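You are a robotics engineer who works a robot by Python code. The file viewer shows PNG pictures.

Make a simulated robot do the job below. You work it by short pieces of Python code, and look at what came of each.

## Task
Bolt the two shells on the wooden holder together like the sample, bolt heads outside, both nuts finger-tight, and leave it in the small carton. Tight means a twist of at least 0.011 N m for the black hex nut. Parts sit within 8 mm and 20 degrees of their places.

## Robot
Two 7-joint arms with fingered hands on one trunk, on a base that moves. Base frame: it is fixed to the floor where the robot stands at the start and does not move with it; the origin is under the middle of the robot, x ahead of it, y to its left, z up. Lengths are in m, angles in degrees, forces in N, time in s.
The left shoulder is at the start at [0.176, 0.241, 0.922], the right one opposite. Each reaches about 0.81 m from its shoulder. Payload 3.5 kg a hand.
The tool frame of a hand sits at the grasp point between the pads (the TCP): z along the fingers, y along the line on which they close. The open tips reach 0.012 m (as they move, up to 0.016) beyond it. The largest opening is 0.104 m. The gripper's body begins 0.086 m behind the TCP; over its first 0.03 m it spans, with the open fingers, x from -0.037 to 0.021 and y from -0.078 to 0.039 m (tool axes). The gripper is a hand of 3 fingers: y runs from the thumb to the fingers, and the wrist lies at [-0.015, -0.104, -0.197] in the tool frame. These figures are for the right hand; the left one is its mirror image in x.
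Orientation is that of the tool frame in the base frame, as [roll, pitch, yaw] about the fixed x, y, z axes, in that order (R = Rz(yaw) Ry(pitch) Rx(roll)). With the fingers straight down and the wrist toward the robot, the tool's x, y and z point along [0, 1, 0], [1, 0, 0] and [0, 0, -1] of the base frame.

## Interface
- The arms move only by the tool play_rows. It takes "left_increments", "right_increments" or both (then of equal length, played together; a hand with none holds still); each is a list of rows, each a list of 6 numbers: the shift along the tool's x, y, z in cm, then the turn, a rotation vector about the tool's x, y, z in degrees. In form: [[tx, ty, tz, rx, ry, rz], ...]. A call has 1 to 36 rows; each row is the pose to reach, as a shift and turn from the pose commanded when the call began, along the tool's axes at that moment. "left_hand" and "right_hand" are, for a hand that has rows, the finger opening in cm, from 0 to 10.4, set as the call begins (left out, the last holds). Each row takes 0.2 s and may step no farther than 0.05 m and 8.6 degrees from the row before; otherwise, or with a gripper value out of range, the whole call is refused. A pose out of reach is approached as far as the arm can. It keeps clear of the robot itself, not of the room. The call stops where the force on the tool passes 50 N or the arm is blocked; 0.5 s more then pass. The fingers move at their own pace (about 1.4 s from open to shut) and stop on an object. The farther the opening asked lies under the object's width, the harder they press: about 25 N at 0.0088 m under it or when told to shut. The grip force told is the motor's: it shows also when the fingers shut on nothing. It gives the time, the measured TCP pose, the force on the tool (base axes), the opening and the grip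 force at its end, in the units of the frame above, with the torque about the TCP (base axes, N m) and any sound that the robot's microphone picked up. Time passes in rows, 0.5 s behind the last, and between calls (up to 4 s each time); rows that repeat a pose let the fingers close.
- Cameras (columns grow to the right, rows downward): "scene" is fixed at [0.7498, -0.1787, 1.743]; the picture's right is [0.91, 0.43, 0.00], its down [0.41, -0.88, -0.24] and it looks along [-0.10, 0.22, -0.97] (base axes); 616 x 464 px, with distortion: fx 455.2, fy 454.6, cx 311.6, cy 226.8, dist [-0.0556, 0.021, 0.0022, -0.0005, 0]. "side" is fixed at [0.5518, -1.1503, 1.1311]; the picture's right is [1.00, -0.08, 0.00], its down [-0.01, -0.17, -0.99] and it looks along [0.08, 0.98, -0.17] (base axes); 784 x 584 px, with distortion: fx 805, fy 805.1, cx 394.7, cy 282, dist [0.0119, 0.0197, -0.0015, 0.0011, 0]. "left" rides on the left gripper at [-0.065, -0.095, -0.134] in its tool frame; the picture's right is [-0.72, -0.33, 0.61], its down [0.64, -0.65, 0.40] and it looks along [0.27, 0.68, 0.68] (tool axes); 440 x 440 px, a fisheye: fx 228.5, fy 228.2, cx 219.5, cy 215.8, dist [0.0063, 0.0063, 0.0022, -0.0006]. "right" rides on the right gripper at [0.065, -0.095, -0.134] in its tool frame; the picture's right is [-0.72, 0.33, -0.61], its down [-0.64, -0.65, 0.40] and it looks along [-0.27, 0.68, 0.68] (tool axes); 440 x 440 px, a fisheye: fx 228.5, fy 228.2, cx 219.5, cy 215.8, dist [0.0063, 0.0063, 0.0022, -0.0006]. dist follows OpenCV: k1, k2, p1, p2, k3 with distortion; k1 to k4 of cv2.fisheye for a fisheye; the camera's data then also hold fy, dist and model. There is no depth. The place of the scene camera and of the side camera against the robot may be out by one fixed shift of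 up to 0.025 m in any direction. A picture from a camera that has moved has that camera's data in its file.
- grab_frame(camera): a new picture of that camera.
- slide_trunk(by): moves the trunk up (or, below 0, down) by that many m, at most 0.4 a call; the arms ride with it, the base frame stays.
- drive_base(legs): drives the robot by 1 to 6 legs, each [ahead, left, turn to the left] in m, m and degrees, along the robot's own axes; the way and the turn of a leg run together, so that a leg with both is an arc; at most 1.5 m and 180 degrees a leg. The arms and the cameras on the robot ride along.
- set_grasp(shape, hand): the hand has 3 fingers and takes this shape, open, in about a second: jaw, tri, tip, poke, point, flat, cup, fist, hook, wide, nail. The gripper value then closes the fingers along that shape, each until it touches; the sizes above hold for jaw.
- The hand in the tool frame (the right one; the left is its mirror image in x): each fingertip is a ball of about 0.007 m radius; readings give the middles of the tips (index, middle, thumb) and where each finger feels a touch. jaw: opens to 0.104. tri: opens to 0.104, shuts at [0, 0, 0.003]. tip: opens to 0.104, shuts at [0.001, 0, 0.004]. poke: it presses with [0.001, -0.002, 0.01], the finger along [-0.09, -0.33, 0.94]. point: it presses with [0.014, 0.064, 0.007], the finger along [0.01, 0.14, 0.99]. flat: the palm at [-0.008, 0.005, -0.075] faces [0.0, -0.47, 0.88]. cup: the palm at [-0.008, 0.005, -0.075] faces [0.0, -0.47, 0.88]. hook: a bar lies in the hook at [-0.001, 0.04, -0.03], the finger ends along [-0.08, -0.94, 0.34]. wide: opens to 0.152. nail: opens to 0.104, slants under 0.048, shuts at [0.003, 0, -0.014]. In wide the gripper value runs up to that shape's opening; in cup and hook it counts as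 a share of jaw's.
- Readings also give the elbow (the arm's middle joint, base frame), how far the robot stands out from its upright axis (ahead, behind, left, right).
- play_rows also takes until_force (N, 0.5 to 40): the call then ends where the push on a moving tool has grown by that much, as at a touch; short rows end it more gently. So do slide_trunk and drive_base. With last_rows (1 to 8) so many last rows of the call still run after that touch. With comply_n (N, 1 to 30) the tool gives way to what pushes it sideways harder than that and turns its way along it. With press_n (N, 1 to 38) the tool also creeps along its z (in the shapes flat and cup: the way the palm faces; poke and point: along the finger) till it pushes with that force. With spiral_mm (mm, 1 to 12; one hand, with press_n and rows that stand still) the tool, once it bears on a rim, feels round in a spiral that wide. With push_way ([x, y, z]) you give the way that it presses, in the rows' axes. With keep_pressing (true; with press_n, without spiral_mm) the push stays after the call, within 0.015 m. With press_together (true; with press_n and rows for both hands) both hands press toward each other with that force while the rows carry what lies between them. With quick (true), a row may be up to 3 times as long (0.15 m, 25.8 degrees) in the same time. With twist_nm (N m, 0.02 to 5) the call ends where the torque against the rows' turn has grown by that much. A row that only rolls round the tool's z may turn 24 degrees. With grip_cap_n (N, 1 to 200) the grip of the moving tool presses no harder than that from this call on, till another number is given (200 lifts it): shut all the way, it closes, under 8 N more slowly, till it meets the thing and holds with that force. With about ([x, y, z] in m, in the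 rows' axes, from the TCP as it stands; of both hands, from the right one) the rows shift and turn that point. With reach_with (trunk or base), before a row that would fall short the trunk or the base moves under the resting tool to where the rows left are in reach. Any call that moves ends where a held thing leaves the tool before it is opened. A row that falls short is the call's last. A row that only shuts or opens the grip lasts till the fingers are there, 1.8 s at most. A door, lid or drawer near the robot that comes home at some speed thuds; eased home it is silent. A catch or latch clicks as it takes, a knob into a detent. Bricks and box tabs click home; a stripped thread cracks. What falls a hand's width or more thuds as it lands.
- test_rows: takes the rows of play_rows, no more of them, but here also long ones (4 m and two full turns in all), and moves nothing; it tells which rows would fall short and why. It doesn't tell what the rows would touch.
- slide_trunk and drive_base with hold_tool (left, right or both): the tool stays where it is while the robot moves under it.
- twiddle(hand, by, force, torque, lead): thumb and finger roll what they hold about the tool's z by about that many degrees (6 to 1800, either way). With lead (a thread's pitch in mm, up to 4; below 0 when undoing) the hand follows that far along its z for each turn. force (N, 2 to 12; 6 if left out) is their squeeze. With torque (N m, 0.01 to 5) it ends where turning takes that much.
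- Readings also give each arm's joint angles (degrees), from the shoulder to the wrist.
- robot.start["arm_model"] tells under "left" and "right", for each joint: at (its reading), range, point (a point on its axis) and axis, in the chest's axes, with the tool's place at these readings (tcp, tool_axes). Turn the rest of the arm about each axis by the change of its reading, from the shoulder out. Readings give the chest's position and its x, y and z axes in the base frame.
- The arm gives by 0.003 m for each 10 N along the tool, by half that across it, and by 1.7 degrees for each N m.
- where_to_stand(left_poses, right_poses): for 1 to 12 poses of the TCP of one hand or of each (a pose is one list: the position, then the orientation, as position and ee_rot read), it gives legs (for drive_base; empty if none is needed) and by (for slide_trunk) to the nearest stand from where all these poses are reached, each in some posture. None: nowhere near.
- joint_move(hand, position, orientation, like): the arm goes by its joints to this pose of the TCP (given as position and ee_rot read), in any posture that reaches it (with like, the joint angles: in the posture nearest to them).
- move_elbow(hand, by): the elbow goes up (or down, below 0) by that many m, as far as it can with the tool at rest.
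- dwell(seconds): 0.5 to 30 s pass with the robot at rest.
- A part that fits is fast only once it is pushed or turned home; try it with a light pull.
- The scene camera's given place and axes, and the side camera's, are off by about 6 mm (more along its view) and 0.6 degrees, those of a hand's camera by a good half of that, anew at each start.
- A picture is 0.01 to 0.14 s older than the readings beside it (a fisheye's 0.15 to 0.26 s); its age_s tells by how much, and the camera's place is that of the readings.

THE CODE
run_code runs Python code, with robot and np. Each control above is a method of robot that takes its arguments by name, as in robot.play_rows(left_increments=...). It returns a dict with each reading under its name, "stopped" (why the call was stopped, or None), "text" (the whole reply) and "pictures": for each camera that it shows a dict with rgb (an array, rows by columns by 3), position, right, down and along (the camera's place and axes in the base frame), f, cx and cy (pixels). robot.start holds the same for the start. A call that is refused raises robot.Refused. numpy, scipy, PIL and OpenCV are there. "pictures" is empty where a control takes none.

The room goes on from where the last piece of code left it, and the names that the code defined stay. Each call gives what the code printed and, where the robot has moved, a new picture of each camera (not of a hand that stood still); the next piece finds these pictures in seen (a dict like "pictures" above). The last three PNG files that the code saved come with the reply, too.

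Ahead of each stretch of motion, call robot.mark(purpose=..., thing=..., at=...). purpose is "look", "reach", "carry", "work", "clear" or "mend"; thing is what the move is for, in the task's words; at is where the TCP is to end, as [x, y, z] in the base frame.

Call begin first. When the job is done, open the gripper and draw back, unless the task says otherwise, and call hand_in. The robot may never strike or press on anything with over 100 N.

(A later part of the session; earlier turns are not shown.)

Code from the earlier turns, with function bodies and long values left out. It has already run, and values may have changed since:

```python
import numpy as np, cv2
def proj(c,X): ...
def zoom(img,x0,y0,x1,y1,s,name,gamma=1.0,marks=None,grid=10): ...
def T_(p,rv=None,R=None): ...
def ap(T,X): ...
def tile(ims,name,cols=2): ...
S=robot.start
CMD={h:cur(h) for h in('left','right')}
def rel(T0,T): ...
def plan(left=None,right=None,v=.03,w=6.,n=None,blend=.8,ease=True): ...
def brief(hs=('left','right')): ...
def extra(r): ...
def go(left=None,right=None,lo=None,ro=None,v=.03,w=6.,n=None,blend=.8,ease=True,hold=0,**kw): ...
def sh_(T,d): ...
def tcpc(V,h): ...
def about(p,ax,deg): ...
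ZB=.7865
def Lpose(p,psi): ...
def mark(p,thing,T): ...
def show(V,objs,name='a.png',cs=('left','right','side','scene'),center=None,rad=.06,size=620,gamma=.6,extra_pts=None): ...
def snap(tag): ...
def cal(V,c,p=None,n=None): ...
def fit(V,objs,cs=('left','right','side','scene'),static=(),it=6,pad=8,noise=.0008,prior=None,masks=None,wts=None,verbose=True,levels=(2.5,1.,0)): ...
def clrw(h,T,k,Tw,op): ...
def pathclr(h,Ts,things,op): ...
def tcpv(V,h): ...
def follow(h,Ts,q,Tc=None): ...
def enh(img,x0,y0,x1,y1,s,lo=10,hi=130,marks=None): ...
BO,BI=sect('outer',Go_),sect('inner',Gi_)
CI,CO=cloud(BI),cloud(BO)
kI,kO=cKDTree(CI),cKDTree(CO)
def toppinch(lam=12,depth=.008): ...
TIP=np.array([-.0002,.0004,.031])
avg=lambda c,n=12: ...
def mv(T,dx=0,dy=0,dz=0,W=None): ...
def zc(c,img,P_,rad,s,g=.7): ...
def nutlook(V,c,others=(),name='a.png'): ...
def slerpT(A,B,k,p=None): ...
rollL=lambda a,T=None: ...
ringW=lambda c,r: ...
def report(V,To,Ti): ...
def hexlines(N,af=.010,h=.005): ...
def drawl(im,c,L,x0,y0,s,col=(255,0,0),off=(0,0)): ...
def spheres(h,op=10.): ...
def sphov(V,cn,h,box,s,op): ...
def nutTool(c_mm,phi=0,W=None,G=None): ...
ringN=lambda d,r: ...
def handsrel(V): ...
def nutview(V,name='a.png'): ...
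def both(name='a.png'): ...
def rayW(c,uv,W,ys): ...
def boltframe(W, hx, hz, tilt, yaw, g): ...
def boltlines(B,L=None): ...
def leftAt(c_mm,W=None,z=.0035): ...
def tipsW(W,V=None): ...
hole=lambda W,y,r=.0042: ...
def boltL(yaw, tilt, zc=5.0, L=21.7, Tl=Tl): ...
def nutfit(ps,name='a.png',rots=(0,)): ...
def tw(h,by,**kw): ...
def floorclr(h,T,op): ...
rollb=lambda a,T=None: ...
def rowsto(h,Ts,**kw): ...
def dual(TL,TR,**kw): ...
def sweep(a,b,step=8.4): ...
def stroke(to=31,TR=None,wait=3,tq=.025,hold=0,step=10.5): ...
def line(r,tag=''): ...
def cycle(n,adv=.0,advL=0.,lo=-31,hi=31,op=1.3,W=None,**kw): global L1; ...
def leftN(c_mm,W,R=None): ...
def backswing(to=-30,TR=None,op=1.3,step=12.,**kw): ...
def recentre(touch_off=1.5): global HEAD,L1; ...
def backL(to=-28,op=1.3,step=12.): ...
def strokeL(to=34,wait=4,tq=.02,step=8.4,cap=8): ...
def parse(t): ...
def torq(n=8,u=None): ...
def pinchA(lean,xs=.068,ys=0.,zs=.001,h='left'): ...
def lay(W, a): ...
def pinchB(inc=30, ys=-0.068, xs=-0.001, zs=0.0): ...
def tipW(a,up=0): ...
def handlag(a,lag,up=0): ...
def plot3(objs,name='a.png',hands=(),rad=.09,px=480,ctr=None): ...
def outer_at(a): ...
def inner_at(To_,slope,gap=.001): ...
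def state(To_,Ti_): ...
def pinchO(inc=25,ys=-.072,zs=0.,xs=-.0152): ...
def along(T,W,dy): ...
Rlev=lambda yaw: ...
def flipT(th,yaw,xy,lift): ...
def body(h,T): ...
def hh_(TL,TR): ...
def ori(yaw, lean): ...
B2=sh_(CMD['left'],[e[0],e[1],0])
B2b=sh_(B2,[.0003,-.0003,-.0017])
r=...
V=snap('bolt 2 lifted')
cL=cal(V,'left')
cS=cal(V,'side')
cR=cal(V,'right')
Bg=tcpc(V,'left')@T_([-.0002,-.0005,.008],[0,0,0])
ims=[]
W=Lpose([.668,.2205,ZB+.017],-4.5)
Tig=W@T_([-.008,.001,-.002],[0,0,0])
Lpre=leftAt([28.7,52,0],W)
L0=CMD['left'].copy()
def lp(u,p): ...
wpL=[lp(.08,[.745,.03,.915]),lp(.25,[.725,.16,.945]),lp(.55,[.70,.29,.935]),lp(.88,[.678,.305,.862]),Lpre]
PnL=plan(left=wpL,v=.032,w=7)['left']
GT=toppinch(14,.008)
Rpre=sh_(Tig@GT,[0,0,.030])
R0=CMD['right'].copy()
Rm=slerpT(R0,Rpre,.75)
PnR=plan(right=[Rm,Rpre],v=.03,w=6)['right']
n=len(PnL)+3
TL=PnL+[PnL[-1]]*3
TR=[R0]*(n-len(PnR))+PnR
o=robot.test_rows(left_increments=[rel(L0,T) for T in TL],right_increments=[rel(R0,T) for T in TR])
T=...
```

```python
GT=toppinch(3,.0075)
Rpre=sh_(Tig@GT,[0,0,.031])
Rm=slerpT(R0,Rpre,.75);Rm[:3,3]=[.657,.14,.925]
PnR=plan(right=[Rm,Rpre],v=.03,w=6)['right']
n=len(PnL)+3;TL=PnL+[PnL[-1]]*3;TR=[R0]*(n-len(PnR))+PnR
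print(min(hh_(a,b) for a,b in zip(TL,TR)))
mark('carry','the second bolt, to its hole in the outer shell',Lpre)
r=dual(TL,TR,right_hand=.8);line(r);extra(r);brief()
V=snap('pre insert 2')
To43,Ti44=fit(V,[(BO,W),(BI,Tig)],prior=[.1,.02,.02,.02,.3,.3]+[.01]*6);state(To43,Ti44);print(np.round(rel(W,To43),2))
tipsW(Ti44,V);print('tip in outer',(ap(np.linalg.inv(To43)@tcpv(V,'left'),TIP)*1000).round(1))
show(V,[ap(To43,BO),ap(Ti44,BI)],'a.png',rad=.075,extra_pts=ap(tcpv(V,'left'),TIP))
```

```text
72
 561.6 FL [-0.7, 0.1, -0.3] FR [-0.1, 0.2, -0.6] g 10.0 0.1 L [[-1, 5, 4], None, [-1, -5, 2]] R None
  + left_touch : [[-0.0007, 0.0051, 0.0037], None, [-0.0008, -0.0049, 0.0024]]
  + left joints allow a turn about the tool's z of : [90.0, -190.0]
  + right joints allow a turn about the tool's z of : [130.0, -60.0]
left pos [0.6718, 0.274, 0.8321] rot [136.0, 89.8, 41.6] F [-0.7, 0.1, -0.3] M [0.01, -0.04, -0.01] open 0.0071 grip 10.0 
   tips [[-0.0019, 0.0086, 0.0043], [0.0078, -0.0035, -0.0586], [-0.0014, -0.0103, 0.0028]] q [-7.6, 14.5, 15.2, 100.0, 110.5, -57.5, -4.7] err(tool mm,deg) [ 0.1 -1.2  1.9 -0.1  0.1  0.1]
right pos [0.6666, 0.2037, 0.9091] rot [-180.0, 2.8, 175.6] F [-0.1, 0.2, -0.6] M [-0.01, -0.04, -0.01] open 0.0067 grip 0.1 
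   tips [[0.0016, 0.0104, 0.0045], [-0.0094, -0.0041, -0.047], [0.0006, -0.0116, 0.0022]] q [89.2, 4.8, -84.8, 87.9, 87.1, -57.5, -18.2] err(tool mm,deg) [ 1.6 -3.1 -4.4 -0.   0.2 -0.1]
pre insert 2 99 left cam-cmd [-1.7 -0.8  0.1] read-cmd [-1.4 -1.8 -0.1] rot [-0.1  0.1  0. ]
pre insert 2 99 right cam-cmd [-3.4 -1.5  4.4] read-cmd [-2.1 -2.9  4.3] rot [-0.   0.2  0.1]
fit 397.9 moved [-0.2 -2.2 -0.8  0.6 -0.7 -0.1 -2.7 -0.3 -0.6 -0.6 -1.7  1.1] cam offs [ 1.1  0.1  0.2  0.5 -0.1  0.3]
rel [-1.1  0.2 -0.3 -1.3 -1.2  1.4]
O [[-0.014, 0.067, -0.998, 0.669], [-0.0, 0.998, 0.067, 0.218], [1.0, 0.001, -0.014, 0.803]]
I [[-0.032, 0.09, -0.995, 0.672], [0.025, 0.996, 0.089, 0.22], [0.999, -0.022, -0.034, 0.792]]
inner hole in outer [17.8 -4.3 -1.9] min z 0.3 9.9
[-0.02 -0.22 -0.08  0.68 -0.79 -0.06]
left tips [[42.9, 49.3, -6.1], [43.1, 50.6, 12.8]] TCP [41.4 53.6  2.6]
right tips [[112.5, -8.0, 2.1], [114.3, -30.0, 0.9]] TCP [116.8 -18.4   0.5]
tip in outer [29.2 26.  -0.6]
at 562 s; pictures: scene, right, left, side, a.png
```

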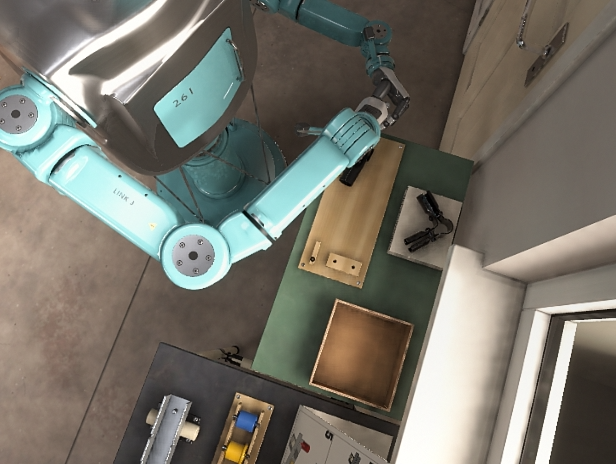

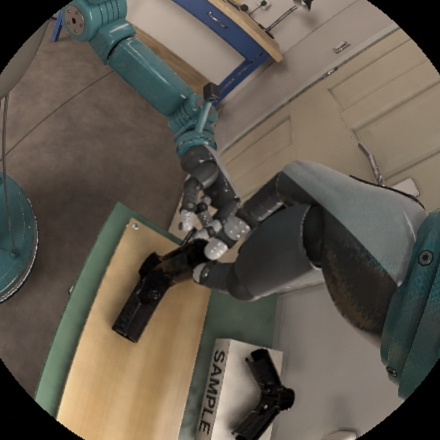

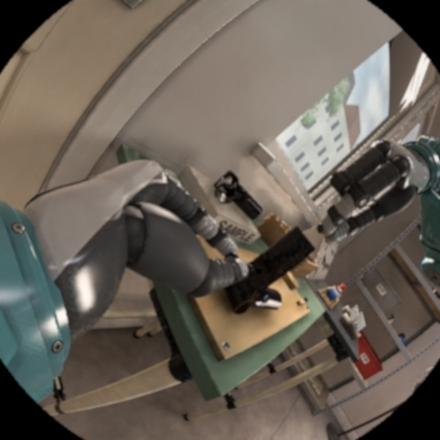

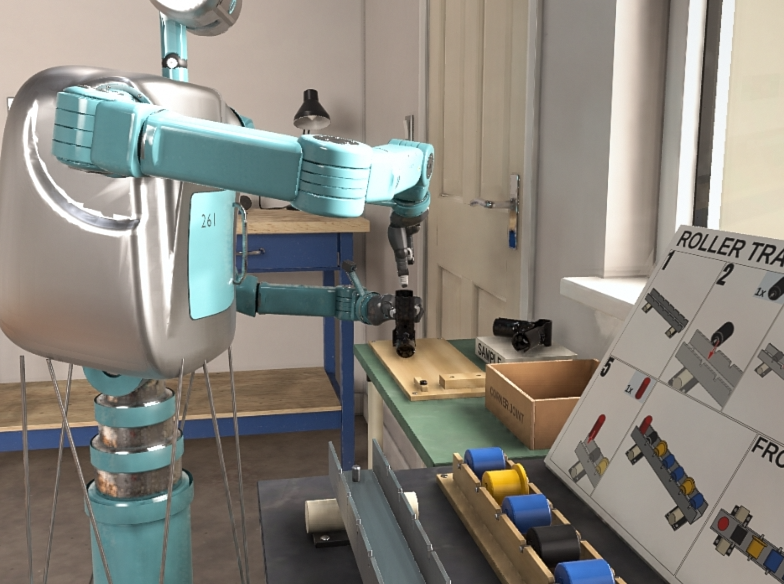

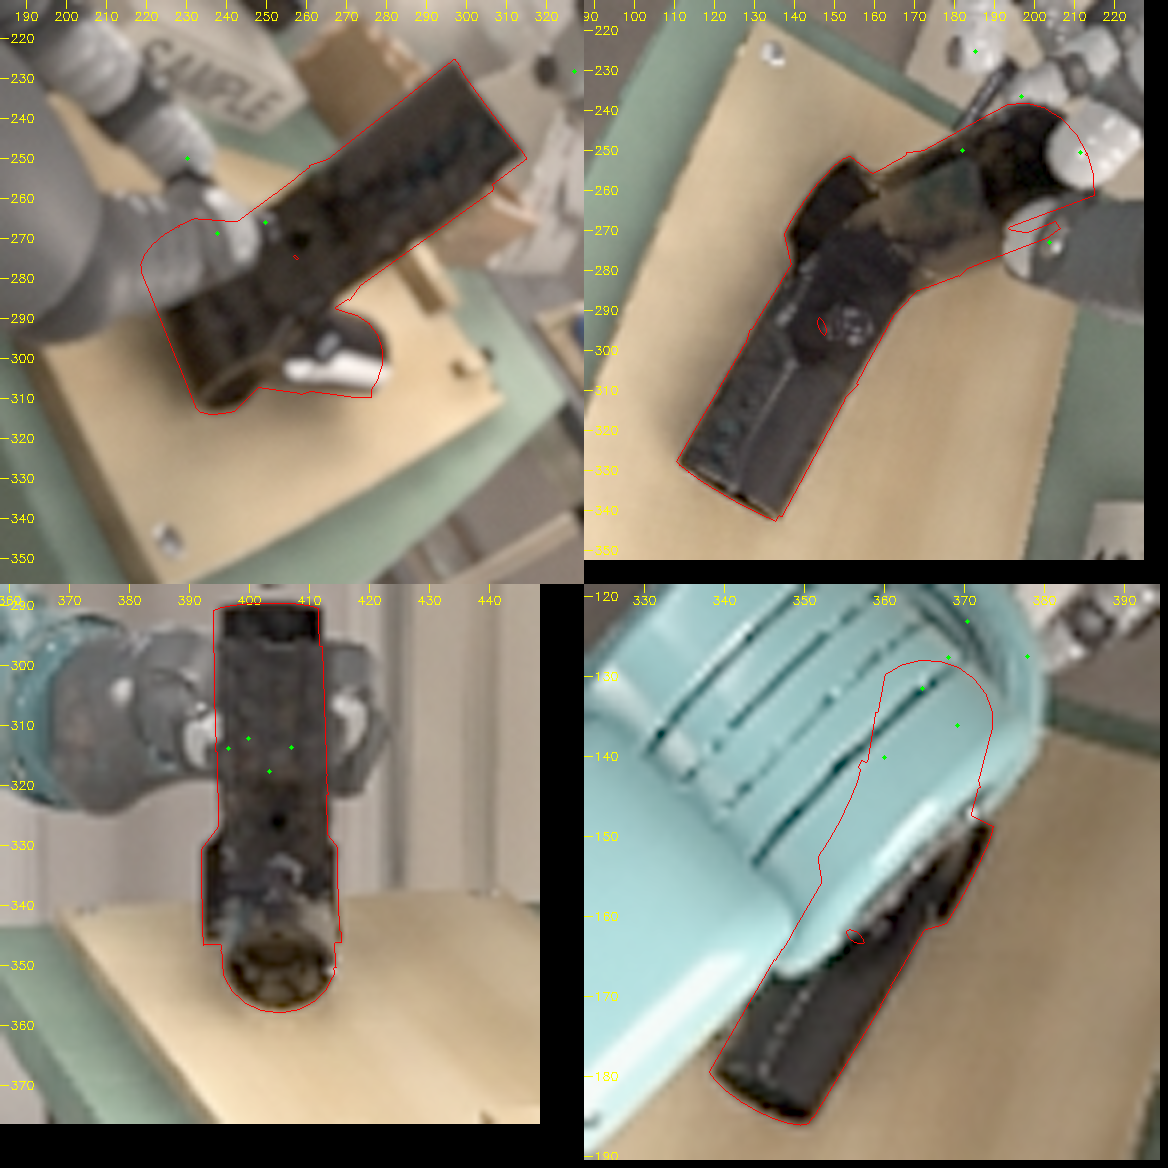

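```python
def rimlines(W,kind):
    Cc=CO if kind=='O' else CI;s=Cc[Cc[:,0]>Cc[:,0].max()-.0003];sgn=1 if kind=='O' else -1
    a=np.arctan2(s[:,2],sgn*s[:,1]);o=np.argsort(a);return [ap(W,s[o][::2])]
def ov(V,cn,L,ctr,rad,s_,lo=5,hi=130,img=None):
    c=cal(V,cn);u=proj(c,ctr)[0].astype(int);img=avg(cn,10) if img is None else img
    im=enh(img,u[0]-rad,u[1]-rad,u[0]+rad,u[1]+rad,s_,lo,hi);return [im.copy(),drawl(im,c,L,u[0]-rad,u[1]-rad,s_)]
B=tcpv(V,'left')@T_([-.0002,.0004,.006],[0,0,0])
L=rimlines(To43,'O')+rimlines(Ti44,'I')+[hole(To43,.0079),hole(Ti44,-.0074)]+boltlines(B)
tile(ov(V,'right',L,ap(To43,[.05,.005,0]),40,8)+ov(V,'left',L,ap(To43,[.0287,.02,0]),26,12,5,110),'a.png',2)
tile(ov(V,'side',L,ap(To43,[.04,0,0]),36,9,10,120),'b.png',2)
```

```text
at 562 s; pictures: a.png, b.png
```

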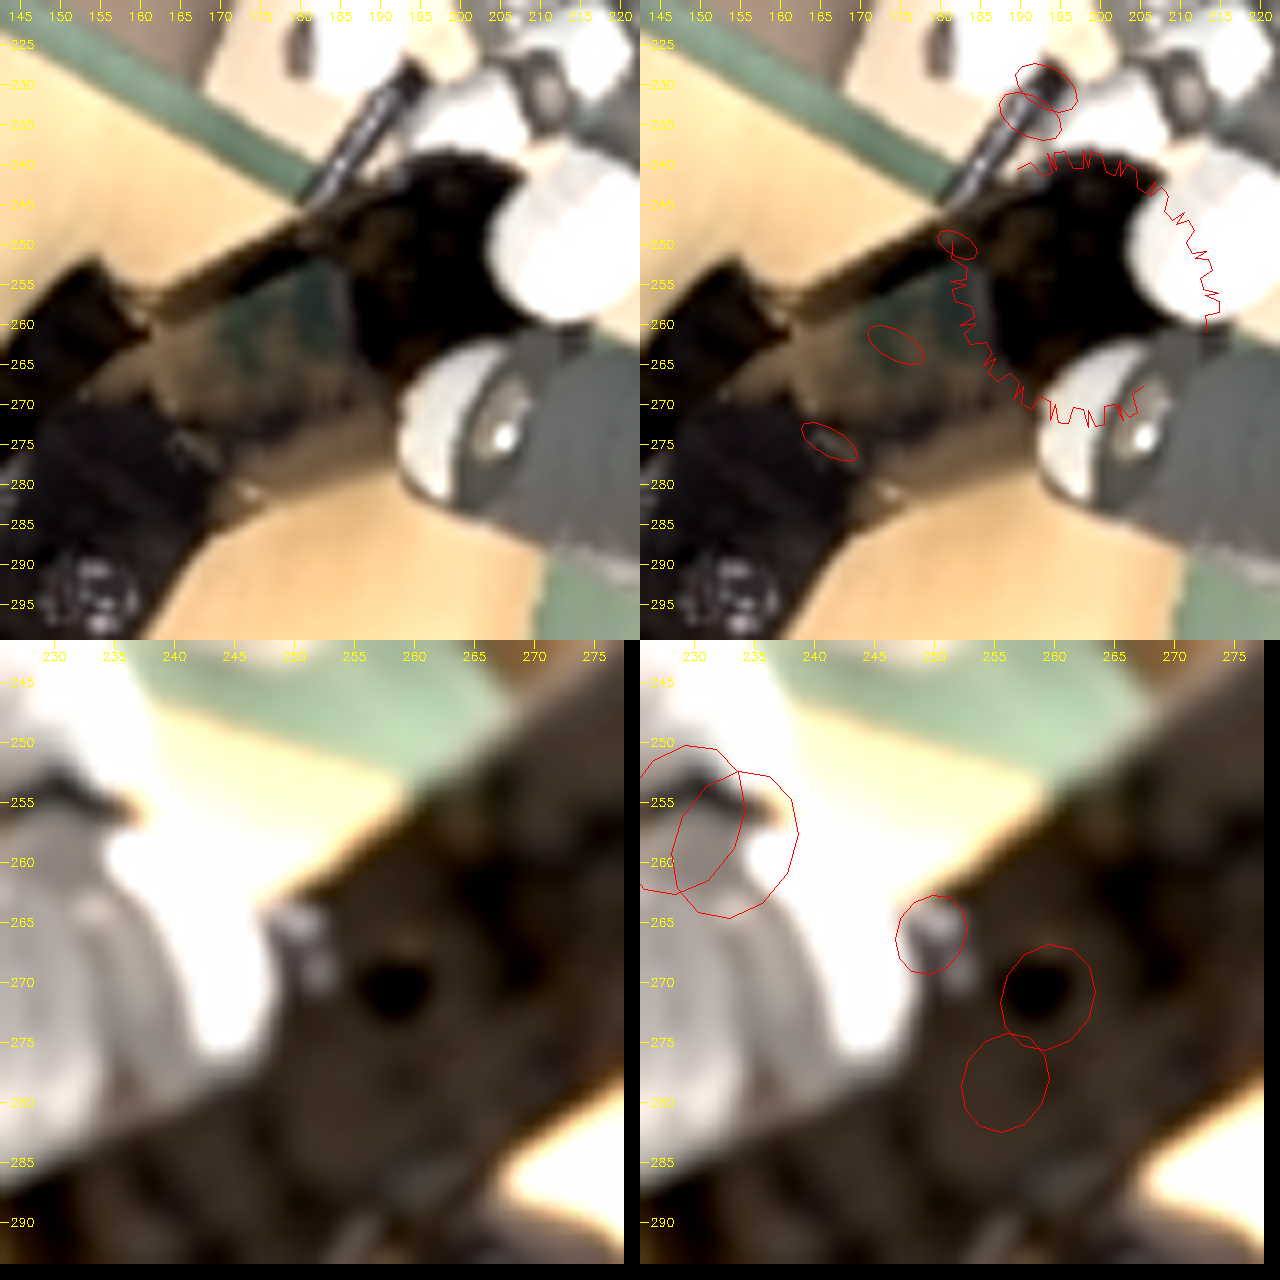

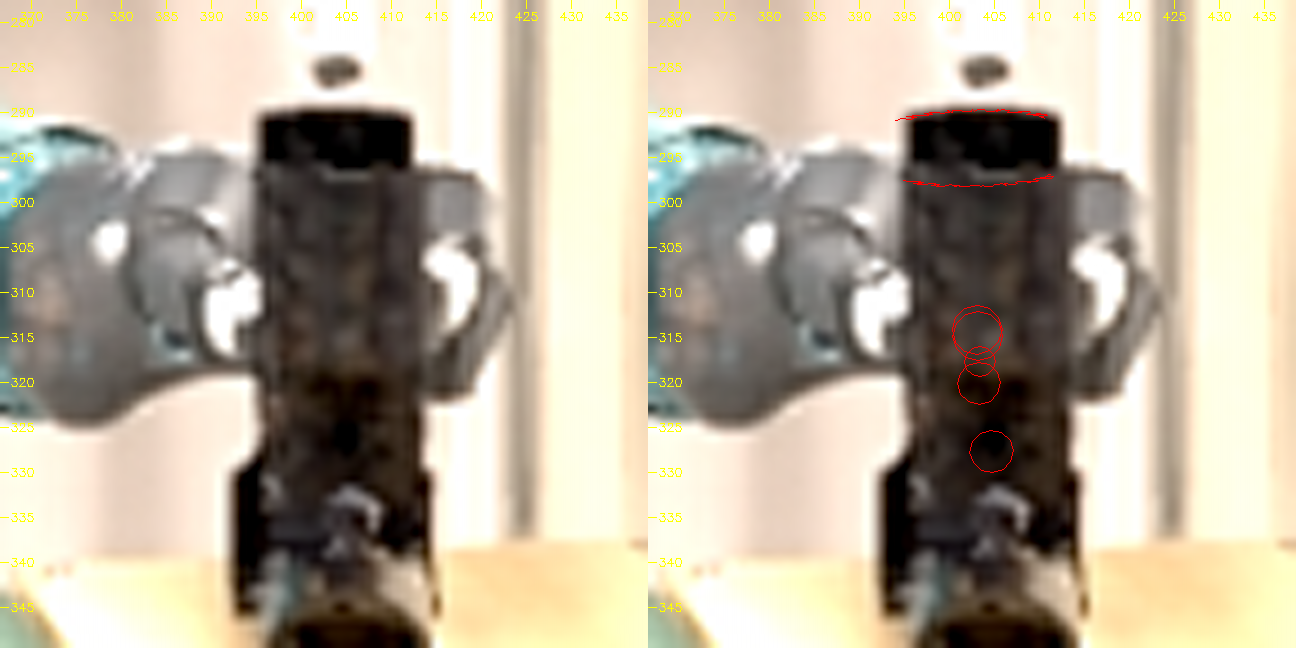

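```python
W=Lpose(To43[:3,3],np.degrees(np.arctan2(-To43[0,1],To43[1,1])))
Ta=mv(CMD['right'],-14,3.6,-1.2,W);Tb=mv(CMD['right'],-36,3.2,-1.8,W)
mark('reach','the inner shell by its upright leg',Tb)
r=go(right=[Ta,Tb],v=.008,w=3,until_force=2.5)
if not r['stopped']:
    r=rowsto('right',[Tb],right_hand=0,grip_cap_n=12);line(r);print(r['right_opening'],r['right_fingertips'])
V=snap('pinch inner 2')
Tig=Ti44@T_([.003,0,0],[0,0,0])
To44,Ti45=fit(V,[(BO,To43),(BI,Tig)],prior=[.1,.02,.02,.02,.3,.3]+[.1,.02,.02,.02,.02,.02]);state(To44,Ti45);print(np.round(rel(W,To44),2))
tipsW(Ti45,V);tipsW(To44,V);print('tip in outer',(ap(np.linalg.inv(To44)@tcpv(V,'left'),TIP)*1000).round(1))
show(V,[ap(To44,BO),ap(Ti45,BI)],'a.png',rad=.075,extra_pts=ap(tcpv(V,'left'),TIP))
```

```text
t 563.8
  + left_touch : [[-0.0011, 0.0054, 0.0042], None, [-0.0022, -0.0047, 0.0031]]
  + right_touch : [[0.0025, 0.0282, -0.0188], None, None]
  + right joints allow a turn about the tool's z of : [130.0, -60.0]
right pos [0.6698, 0.2071, 0.8706] rot [180.0, 2.9, 175.4] F [0.2, 0.2, 0.5] M [0.03, -0.01, 0.0] open 0.0075 grip 0.0 
   tips [[0.0016, 0.0104, 0.0045], [-0.0094, -0.0041, -0.047], [0.0006, -0.0116, 0.0022]] q [85.7, 3.9, -87.7, 85.0, 85.2, -54.0, -20.6] err(tool mm,deg) [ 0.6 -2.6 -1.8  0.   0.1  0.1]
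t 564.7
  + left_mean force : [-0.06, -0.05, -0.09]
  + left_touch : [[-0.0013, 0.0046, 0.0041], None, [-0.0002, -0.0056, 0.0027]]
  + right_mean force : [-0.22, -0.34, -0.19]
  + right_touch : [[0.0008, 0.0007, 0.0035], None, [-0.0008, -0.0015, 0.0028]]
  + right joints allow a turn about the tool's z of : [130.0, -60.0]
 564.7 FL [-0.06, -0.05, -0.09] FR [-0.22, -0.34, -0.19] g 9.8 12.2 L [[-1, 5, 4], None, [0, -6, 3]] R [[1, 1, 4], None, [-1, -2, 3]]
0.0002 [[0.0027, 0.0049, 0.0027], [-0.0089, -0.0044, -0.0496], [-0.0001, -0.006, 0.0029]]
pinch inner 2 100 left cam-cmd [-1.5 -0.7 -0.2] read-cmd [-1.3 -1.7 -0.4] rot [-0.1  0.1  0. ]
pinch inner 2 100 right cam-cmd [-1.3 -1.5  3. ] read-cmd [-0.7 -2.6  2. ] rot [-0.1  0.1  0. ]
fit 537.3 moved [-0.2  0.4 -0.1  0.6 -0.5 -0.1 -2.6  0.7 -0.6  4.   1.2  2.1] cam offs [ 0.9  0.1  0.4  0.3 -0.1  0.2]
rel [-1.1  0.2 -0.1  2.6  0.9  3.8]
O [[-0.024, 0.055, -0.998, 0.669], [-0.001, 0.998, 0.055, 0.219], [1.0, 0.003, -0.024, 0.803]]
I [[-0.006, 0.01, -1.0, 0.67], [0.065, 0.998, 0.01, 0.22], [0.998, -0.065, -0.007, 0.792]]
inner hole in outer [17.8 -3.8 -1.5] min z -0.1 11.5
[-0.02  0.04 -0.01  0.66 -1.35 -0.15]
left tips [[45.6, 47.2, -10.7], [45.4, 50.0, 8.1]] TCP [44.1 52.2 -2.4]
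right tips [[76.9, -12.2, 1.7], [76.1, -23.2, -0.3]] TCP [ 79.3 -17.4  -0.5]
left tips [[30.8, 52.3, -9.8], [30.8, 54.2, 9.0]] TCP [29.1 56.7 -1.3]
right tips [[66.2, -5.4, -0.7], [66.1, -16.4, -3.2]] TCP [ 68.9 -10.4  -3.2]
tip in outer [29.4 25.7 -1.1]
at 565 s; pictures: scene, right, side, a.png
```

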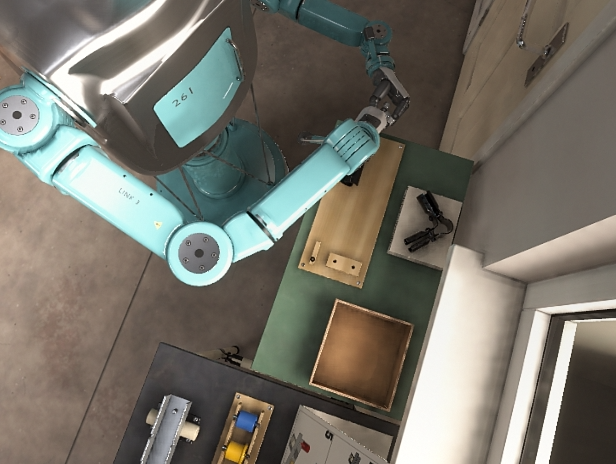

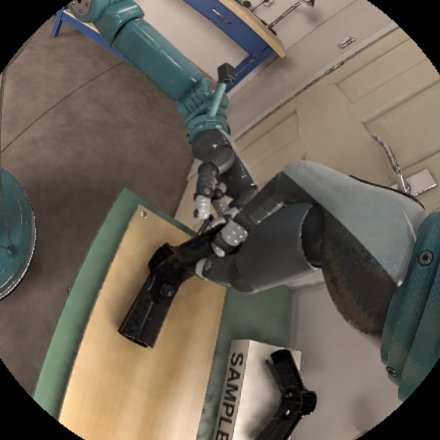

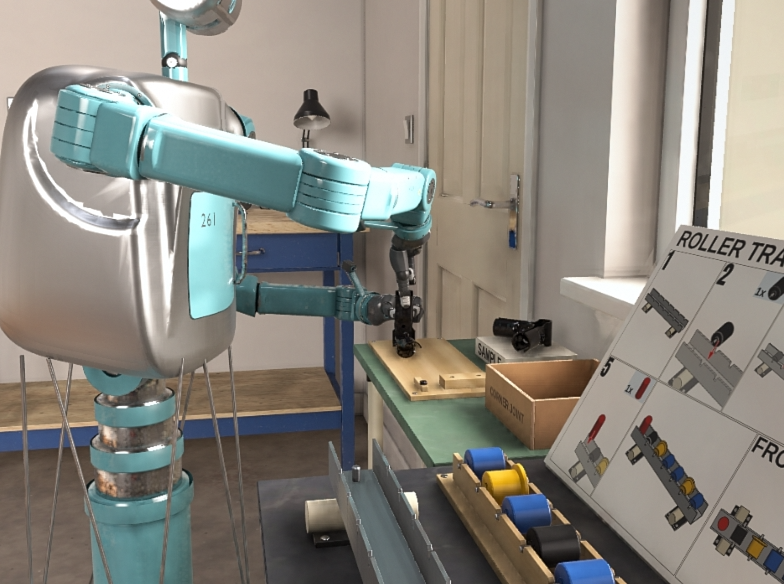

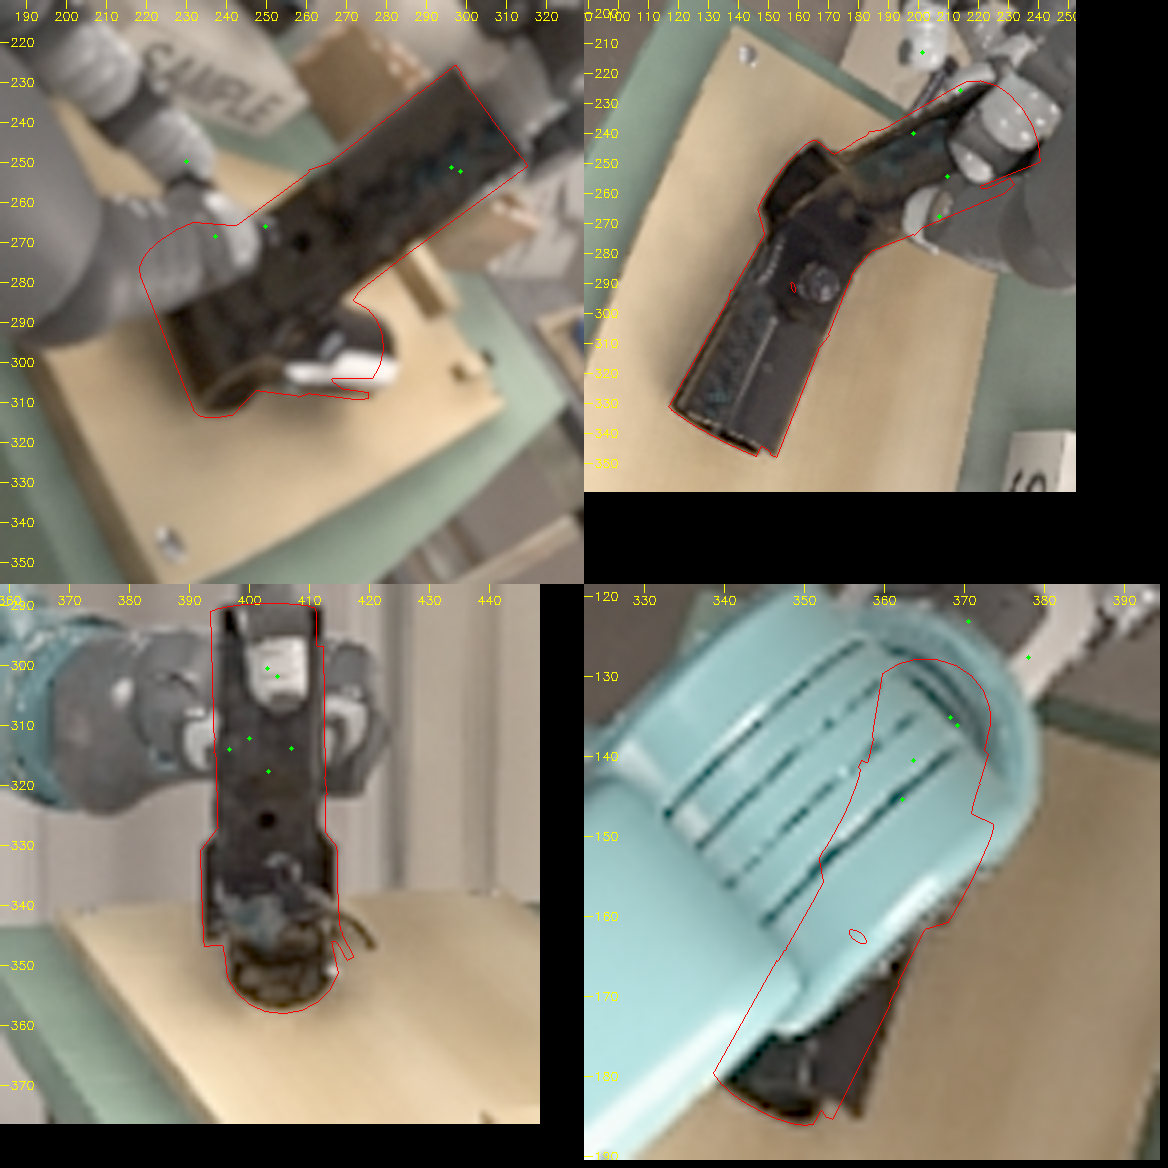

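```python
Tig=To44@about([.0,-.025,0],[1,0,0],7)@about([.0,-.02,0],[0,0,1],5)@T_([-.007,.001,-.001],[0,0,0])
To44,Ti45=fit(V,[(BO,To43),(BI,Tig)],prior=[.1,.02,.02,.02,.3,.3]+[.1,.02,.02,.02,.02,.02]);state(To44,Ti45);print(np.round(rel(W,To44),2))
tipsW(Ti45,V)
print('bolt1 holes',(ap(np.linalg.inv(To44)@Ti45,[.0074,-.0287,0])*1000).round(1))
show(V,[ap(To44,BO),ap(Ti45,BI)],'a.png',rad=.075,extra_pts=ap(tcpv(V,'left'),TIP))
L=[hole(To44,.0079),hole(Ti45,-.0074)]
tile(ov(V,'right',L,ap(To44,[.02,-.015,0]),45,7)+ov(V,'side',L,ap(To44,[.02,0,0]),36,9,10,120),'b.png',2)
```

```text
fit 537.4 moved [-0.4  0.5 -0.1  0.6 -0.5 -0.1 -3.   0.8 -1.6 -3.9  0.7 -0.8] cam offs [ 0.9  0.1  0.4  0.3 -0.1  0.3]
rel [-1.1  0.1 -0.1  2.4  0.4  4.1]
O [[-0.023, 0.055, -0.998, 0.669], [-0.001, 0.998, 0.055, 0.219], [1.0, 0.003, -0.023, 0.803]]
I [[-0.014, 0.013, -1.0, 0.67], [0.069, 0.998, 0.012, 0.22], [0.997, -0.069, -0.015, 0.792]]
inner hole in outer [17.8 -3.9 -1.3] min z -0.2 11.5
[-0.03  0.05 -0.01  0.68 -1.32 -0.15]
left tips [[45.8, 47.1, -10.8], [45.8, 49.9, 8.0]] TCP [44.4 52.1 -2.4]
right tips [[77.0, -12.4, 1.2], [76.1, -23.4, -0.9]] TCP [ 79.4 -17.7  -1.1]
bolt1 holes [ -1.9 -26.6  -2.1]
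at 565 s; pictures: a.png, b.png
```

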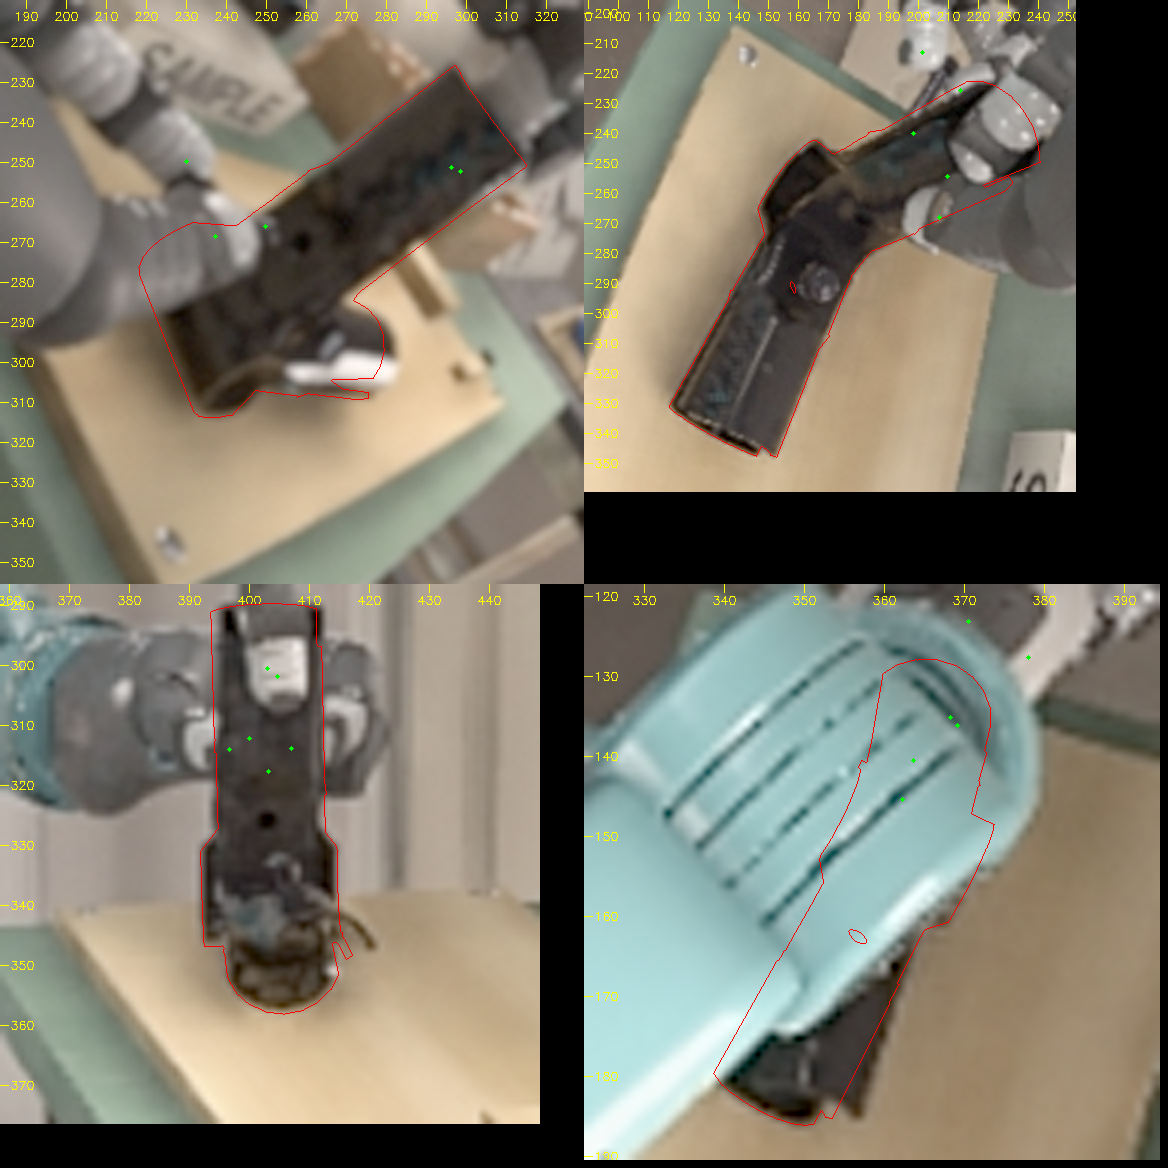

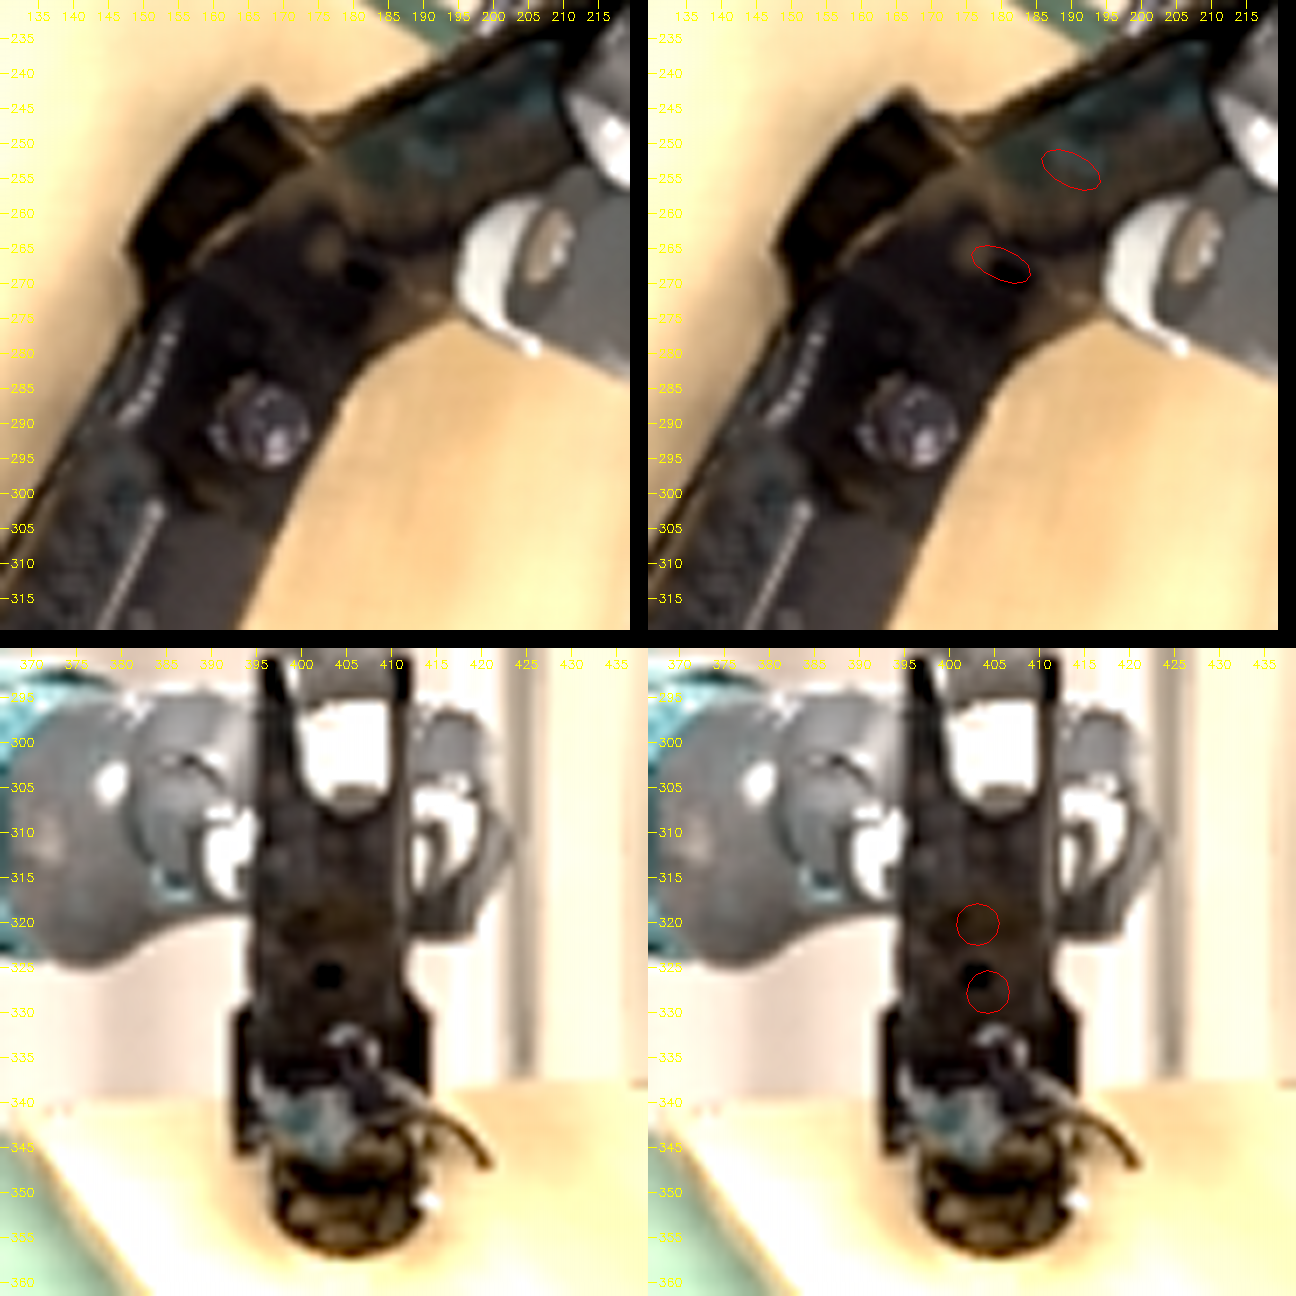

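```python
hI=ap(W,[.021,-.005,0])
T1=mv(about(hI,[0,0,1],-8.3)@CMD['right'],8,-3.5,0,W)
mark('work','the inner shell, lifted until its hole meets the outer one',T1)
r=go(right=T1,v=.003,w=2,hold=2);line(r)
V=snap('inner lifted')
To45,Ti46=fit(V,[(BO,To44),(BI,To44)],prior=[.1,.02,.02,.02,.3,.3]+[.05,.05,.02,.02,.02,.02]);state(To45,Ti46);print(np.round(rel(W,To45),2))
tipsW(To45,V)
B=tcpv(V,'left')@T_([-.0002,.0004,.006],[0,0,0])
L=[hole(To45,.0079),hole(To45,-.0074)]+boltlines(B)
tile(ov(V,'right',L,ap(To45,[.03,0,0]),45,7)+ov(V,'side',L,ap(To45,[.02,0,0]),36,9,10,120),'b.png',2)
tile(ov(V,'left',L,ap(To45,[.0287,.01,0]),26,12,5,110),'a.png',2)
```

```text
t 566.5
  + left_mean force : [-0.11, -0.5, -0.23]
  + left_touch : [[-0.0012, 0.0054, 0.0038], None, [-0.0012, -0.0053, 0.0026]]
  + right_mean force : [0.04, -0.23, -1.48]
  + right_touch : [[0.0024, 0.0008, 0.0045], None, [0.0008, -0.001, 0.0034]]
  + right joints allow a turn about the tool's z of : [120.0, -70.0]
right pos [0.6686, 0.2034, 0.879] rot [179.7, 2.9, 167.2] F [0.0, -0.1, -1.7] M [0.01, -0.02, 0.0] open 0.0 grip 11.9 
   tips [[0.0033, 0.0057, 0.0047], [-0.0092, -0.0028, -0.0585], [-0.0001, -0.006, 0.0029]] q [86.9, 5.6, -88.5, 90.0, 77.8, -53.0, -6.1] err(tool mm,deg) [ 0.6 -2.7 -2.2 -0.3  0.1  0. ]
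 566.5 FL [-0.11, -0.5, -0.23] FR [0.04, -0.23, -1.48] g 9.6 11.9 L [[-1, 5, 4], None, [-1, -5, 3]] R [[2, 1, 4], None, [1, -1, 3]]
inner lifted 101 left cam-cmd [-1.5 -0.7 -0.2] read-cmd [-1.3 -1.7 -0.4] rot [-0.1  0.1  0. ]
inner lifted 101 right cam-cmd [-2.3 -0.4  2.7] read-cmd [-1.3 -2.5  2.2] rot [-0.1  0.2  0. ]
fit 251.0 moved [ 0.5  0.3  0.4 -0.2  0.   0.7 -2.3  2.1  0.1 12.2  2.   3.2] cam offs [ 0.3  0.   0.3  0.4 -0.1  0. ]
rel [-0.4 -0.   0.6 14.2  2.2  2.9]
O [[-0.022, 0.058, -0.998, 0.668], [0.012, 0.998, 0.058, 0.219], [1.0, -0.011, -0.023, 0.803]]
I [[0.013, -0.188, -0.982, 0.662], [0.065, 0.98, -0.186, 0.219], [0.998, -0.061, 0.025, 0.799]]
inner hole in outer [25.1 -6.   3.4] min z 0.2 18.6
[-0.    0.07  0.03  0.49 -1.31  0.6 ]
left tips [[31.2, 51.5, -9.5], [30.5, 53.9, 9.4]] TCP [29.6 56.  -0.9]
right tips [[71.4, -8.2, 0.1], [73.2, -20.3, -1.3]] TCP [ 76.1 -14.4  -2.1]
at 567 s; pictures: scene, right, side, b.png, a.png
```

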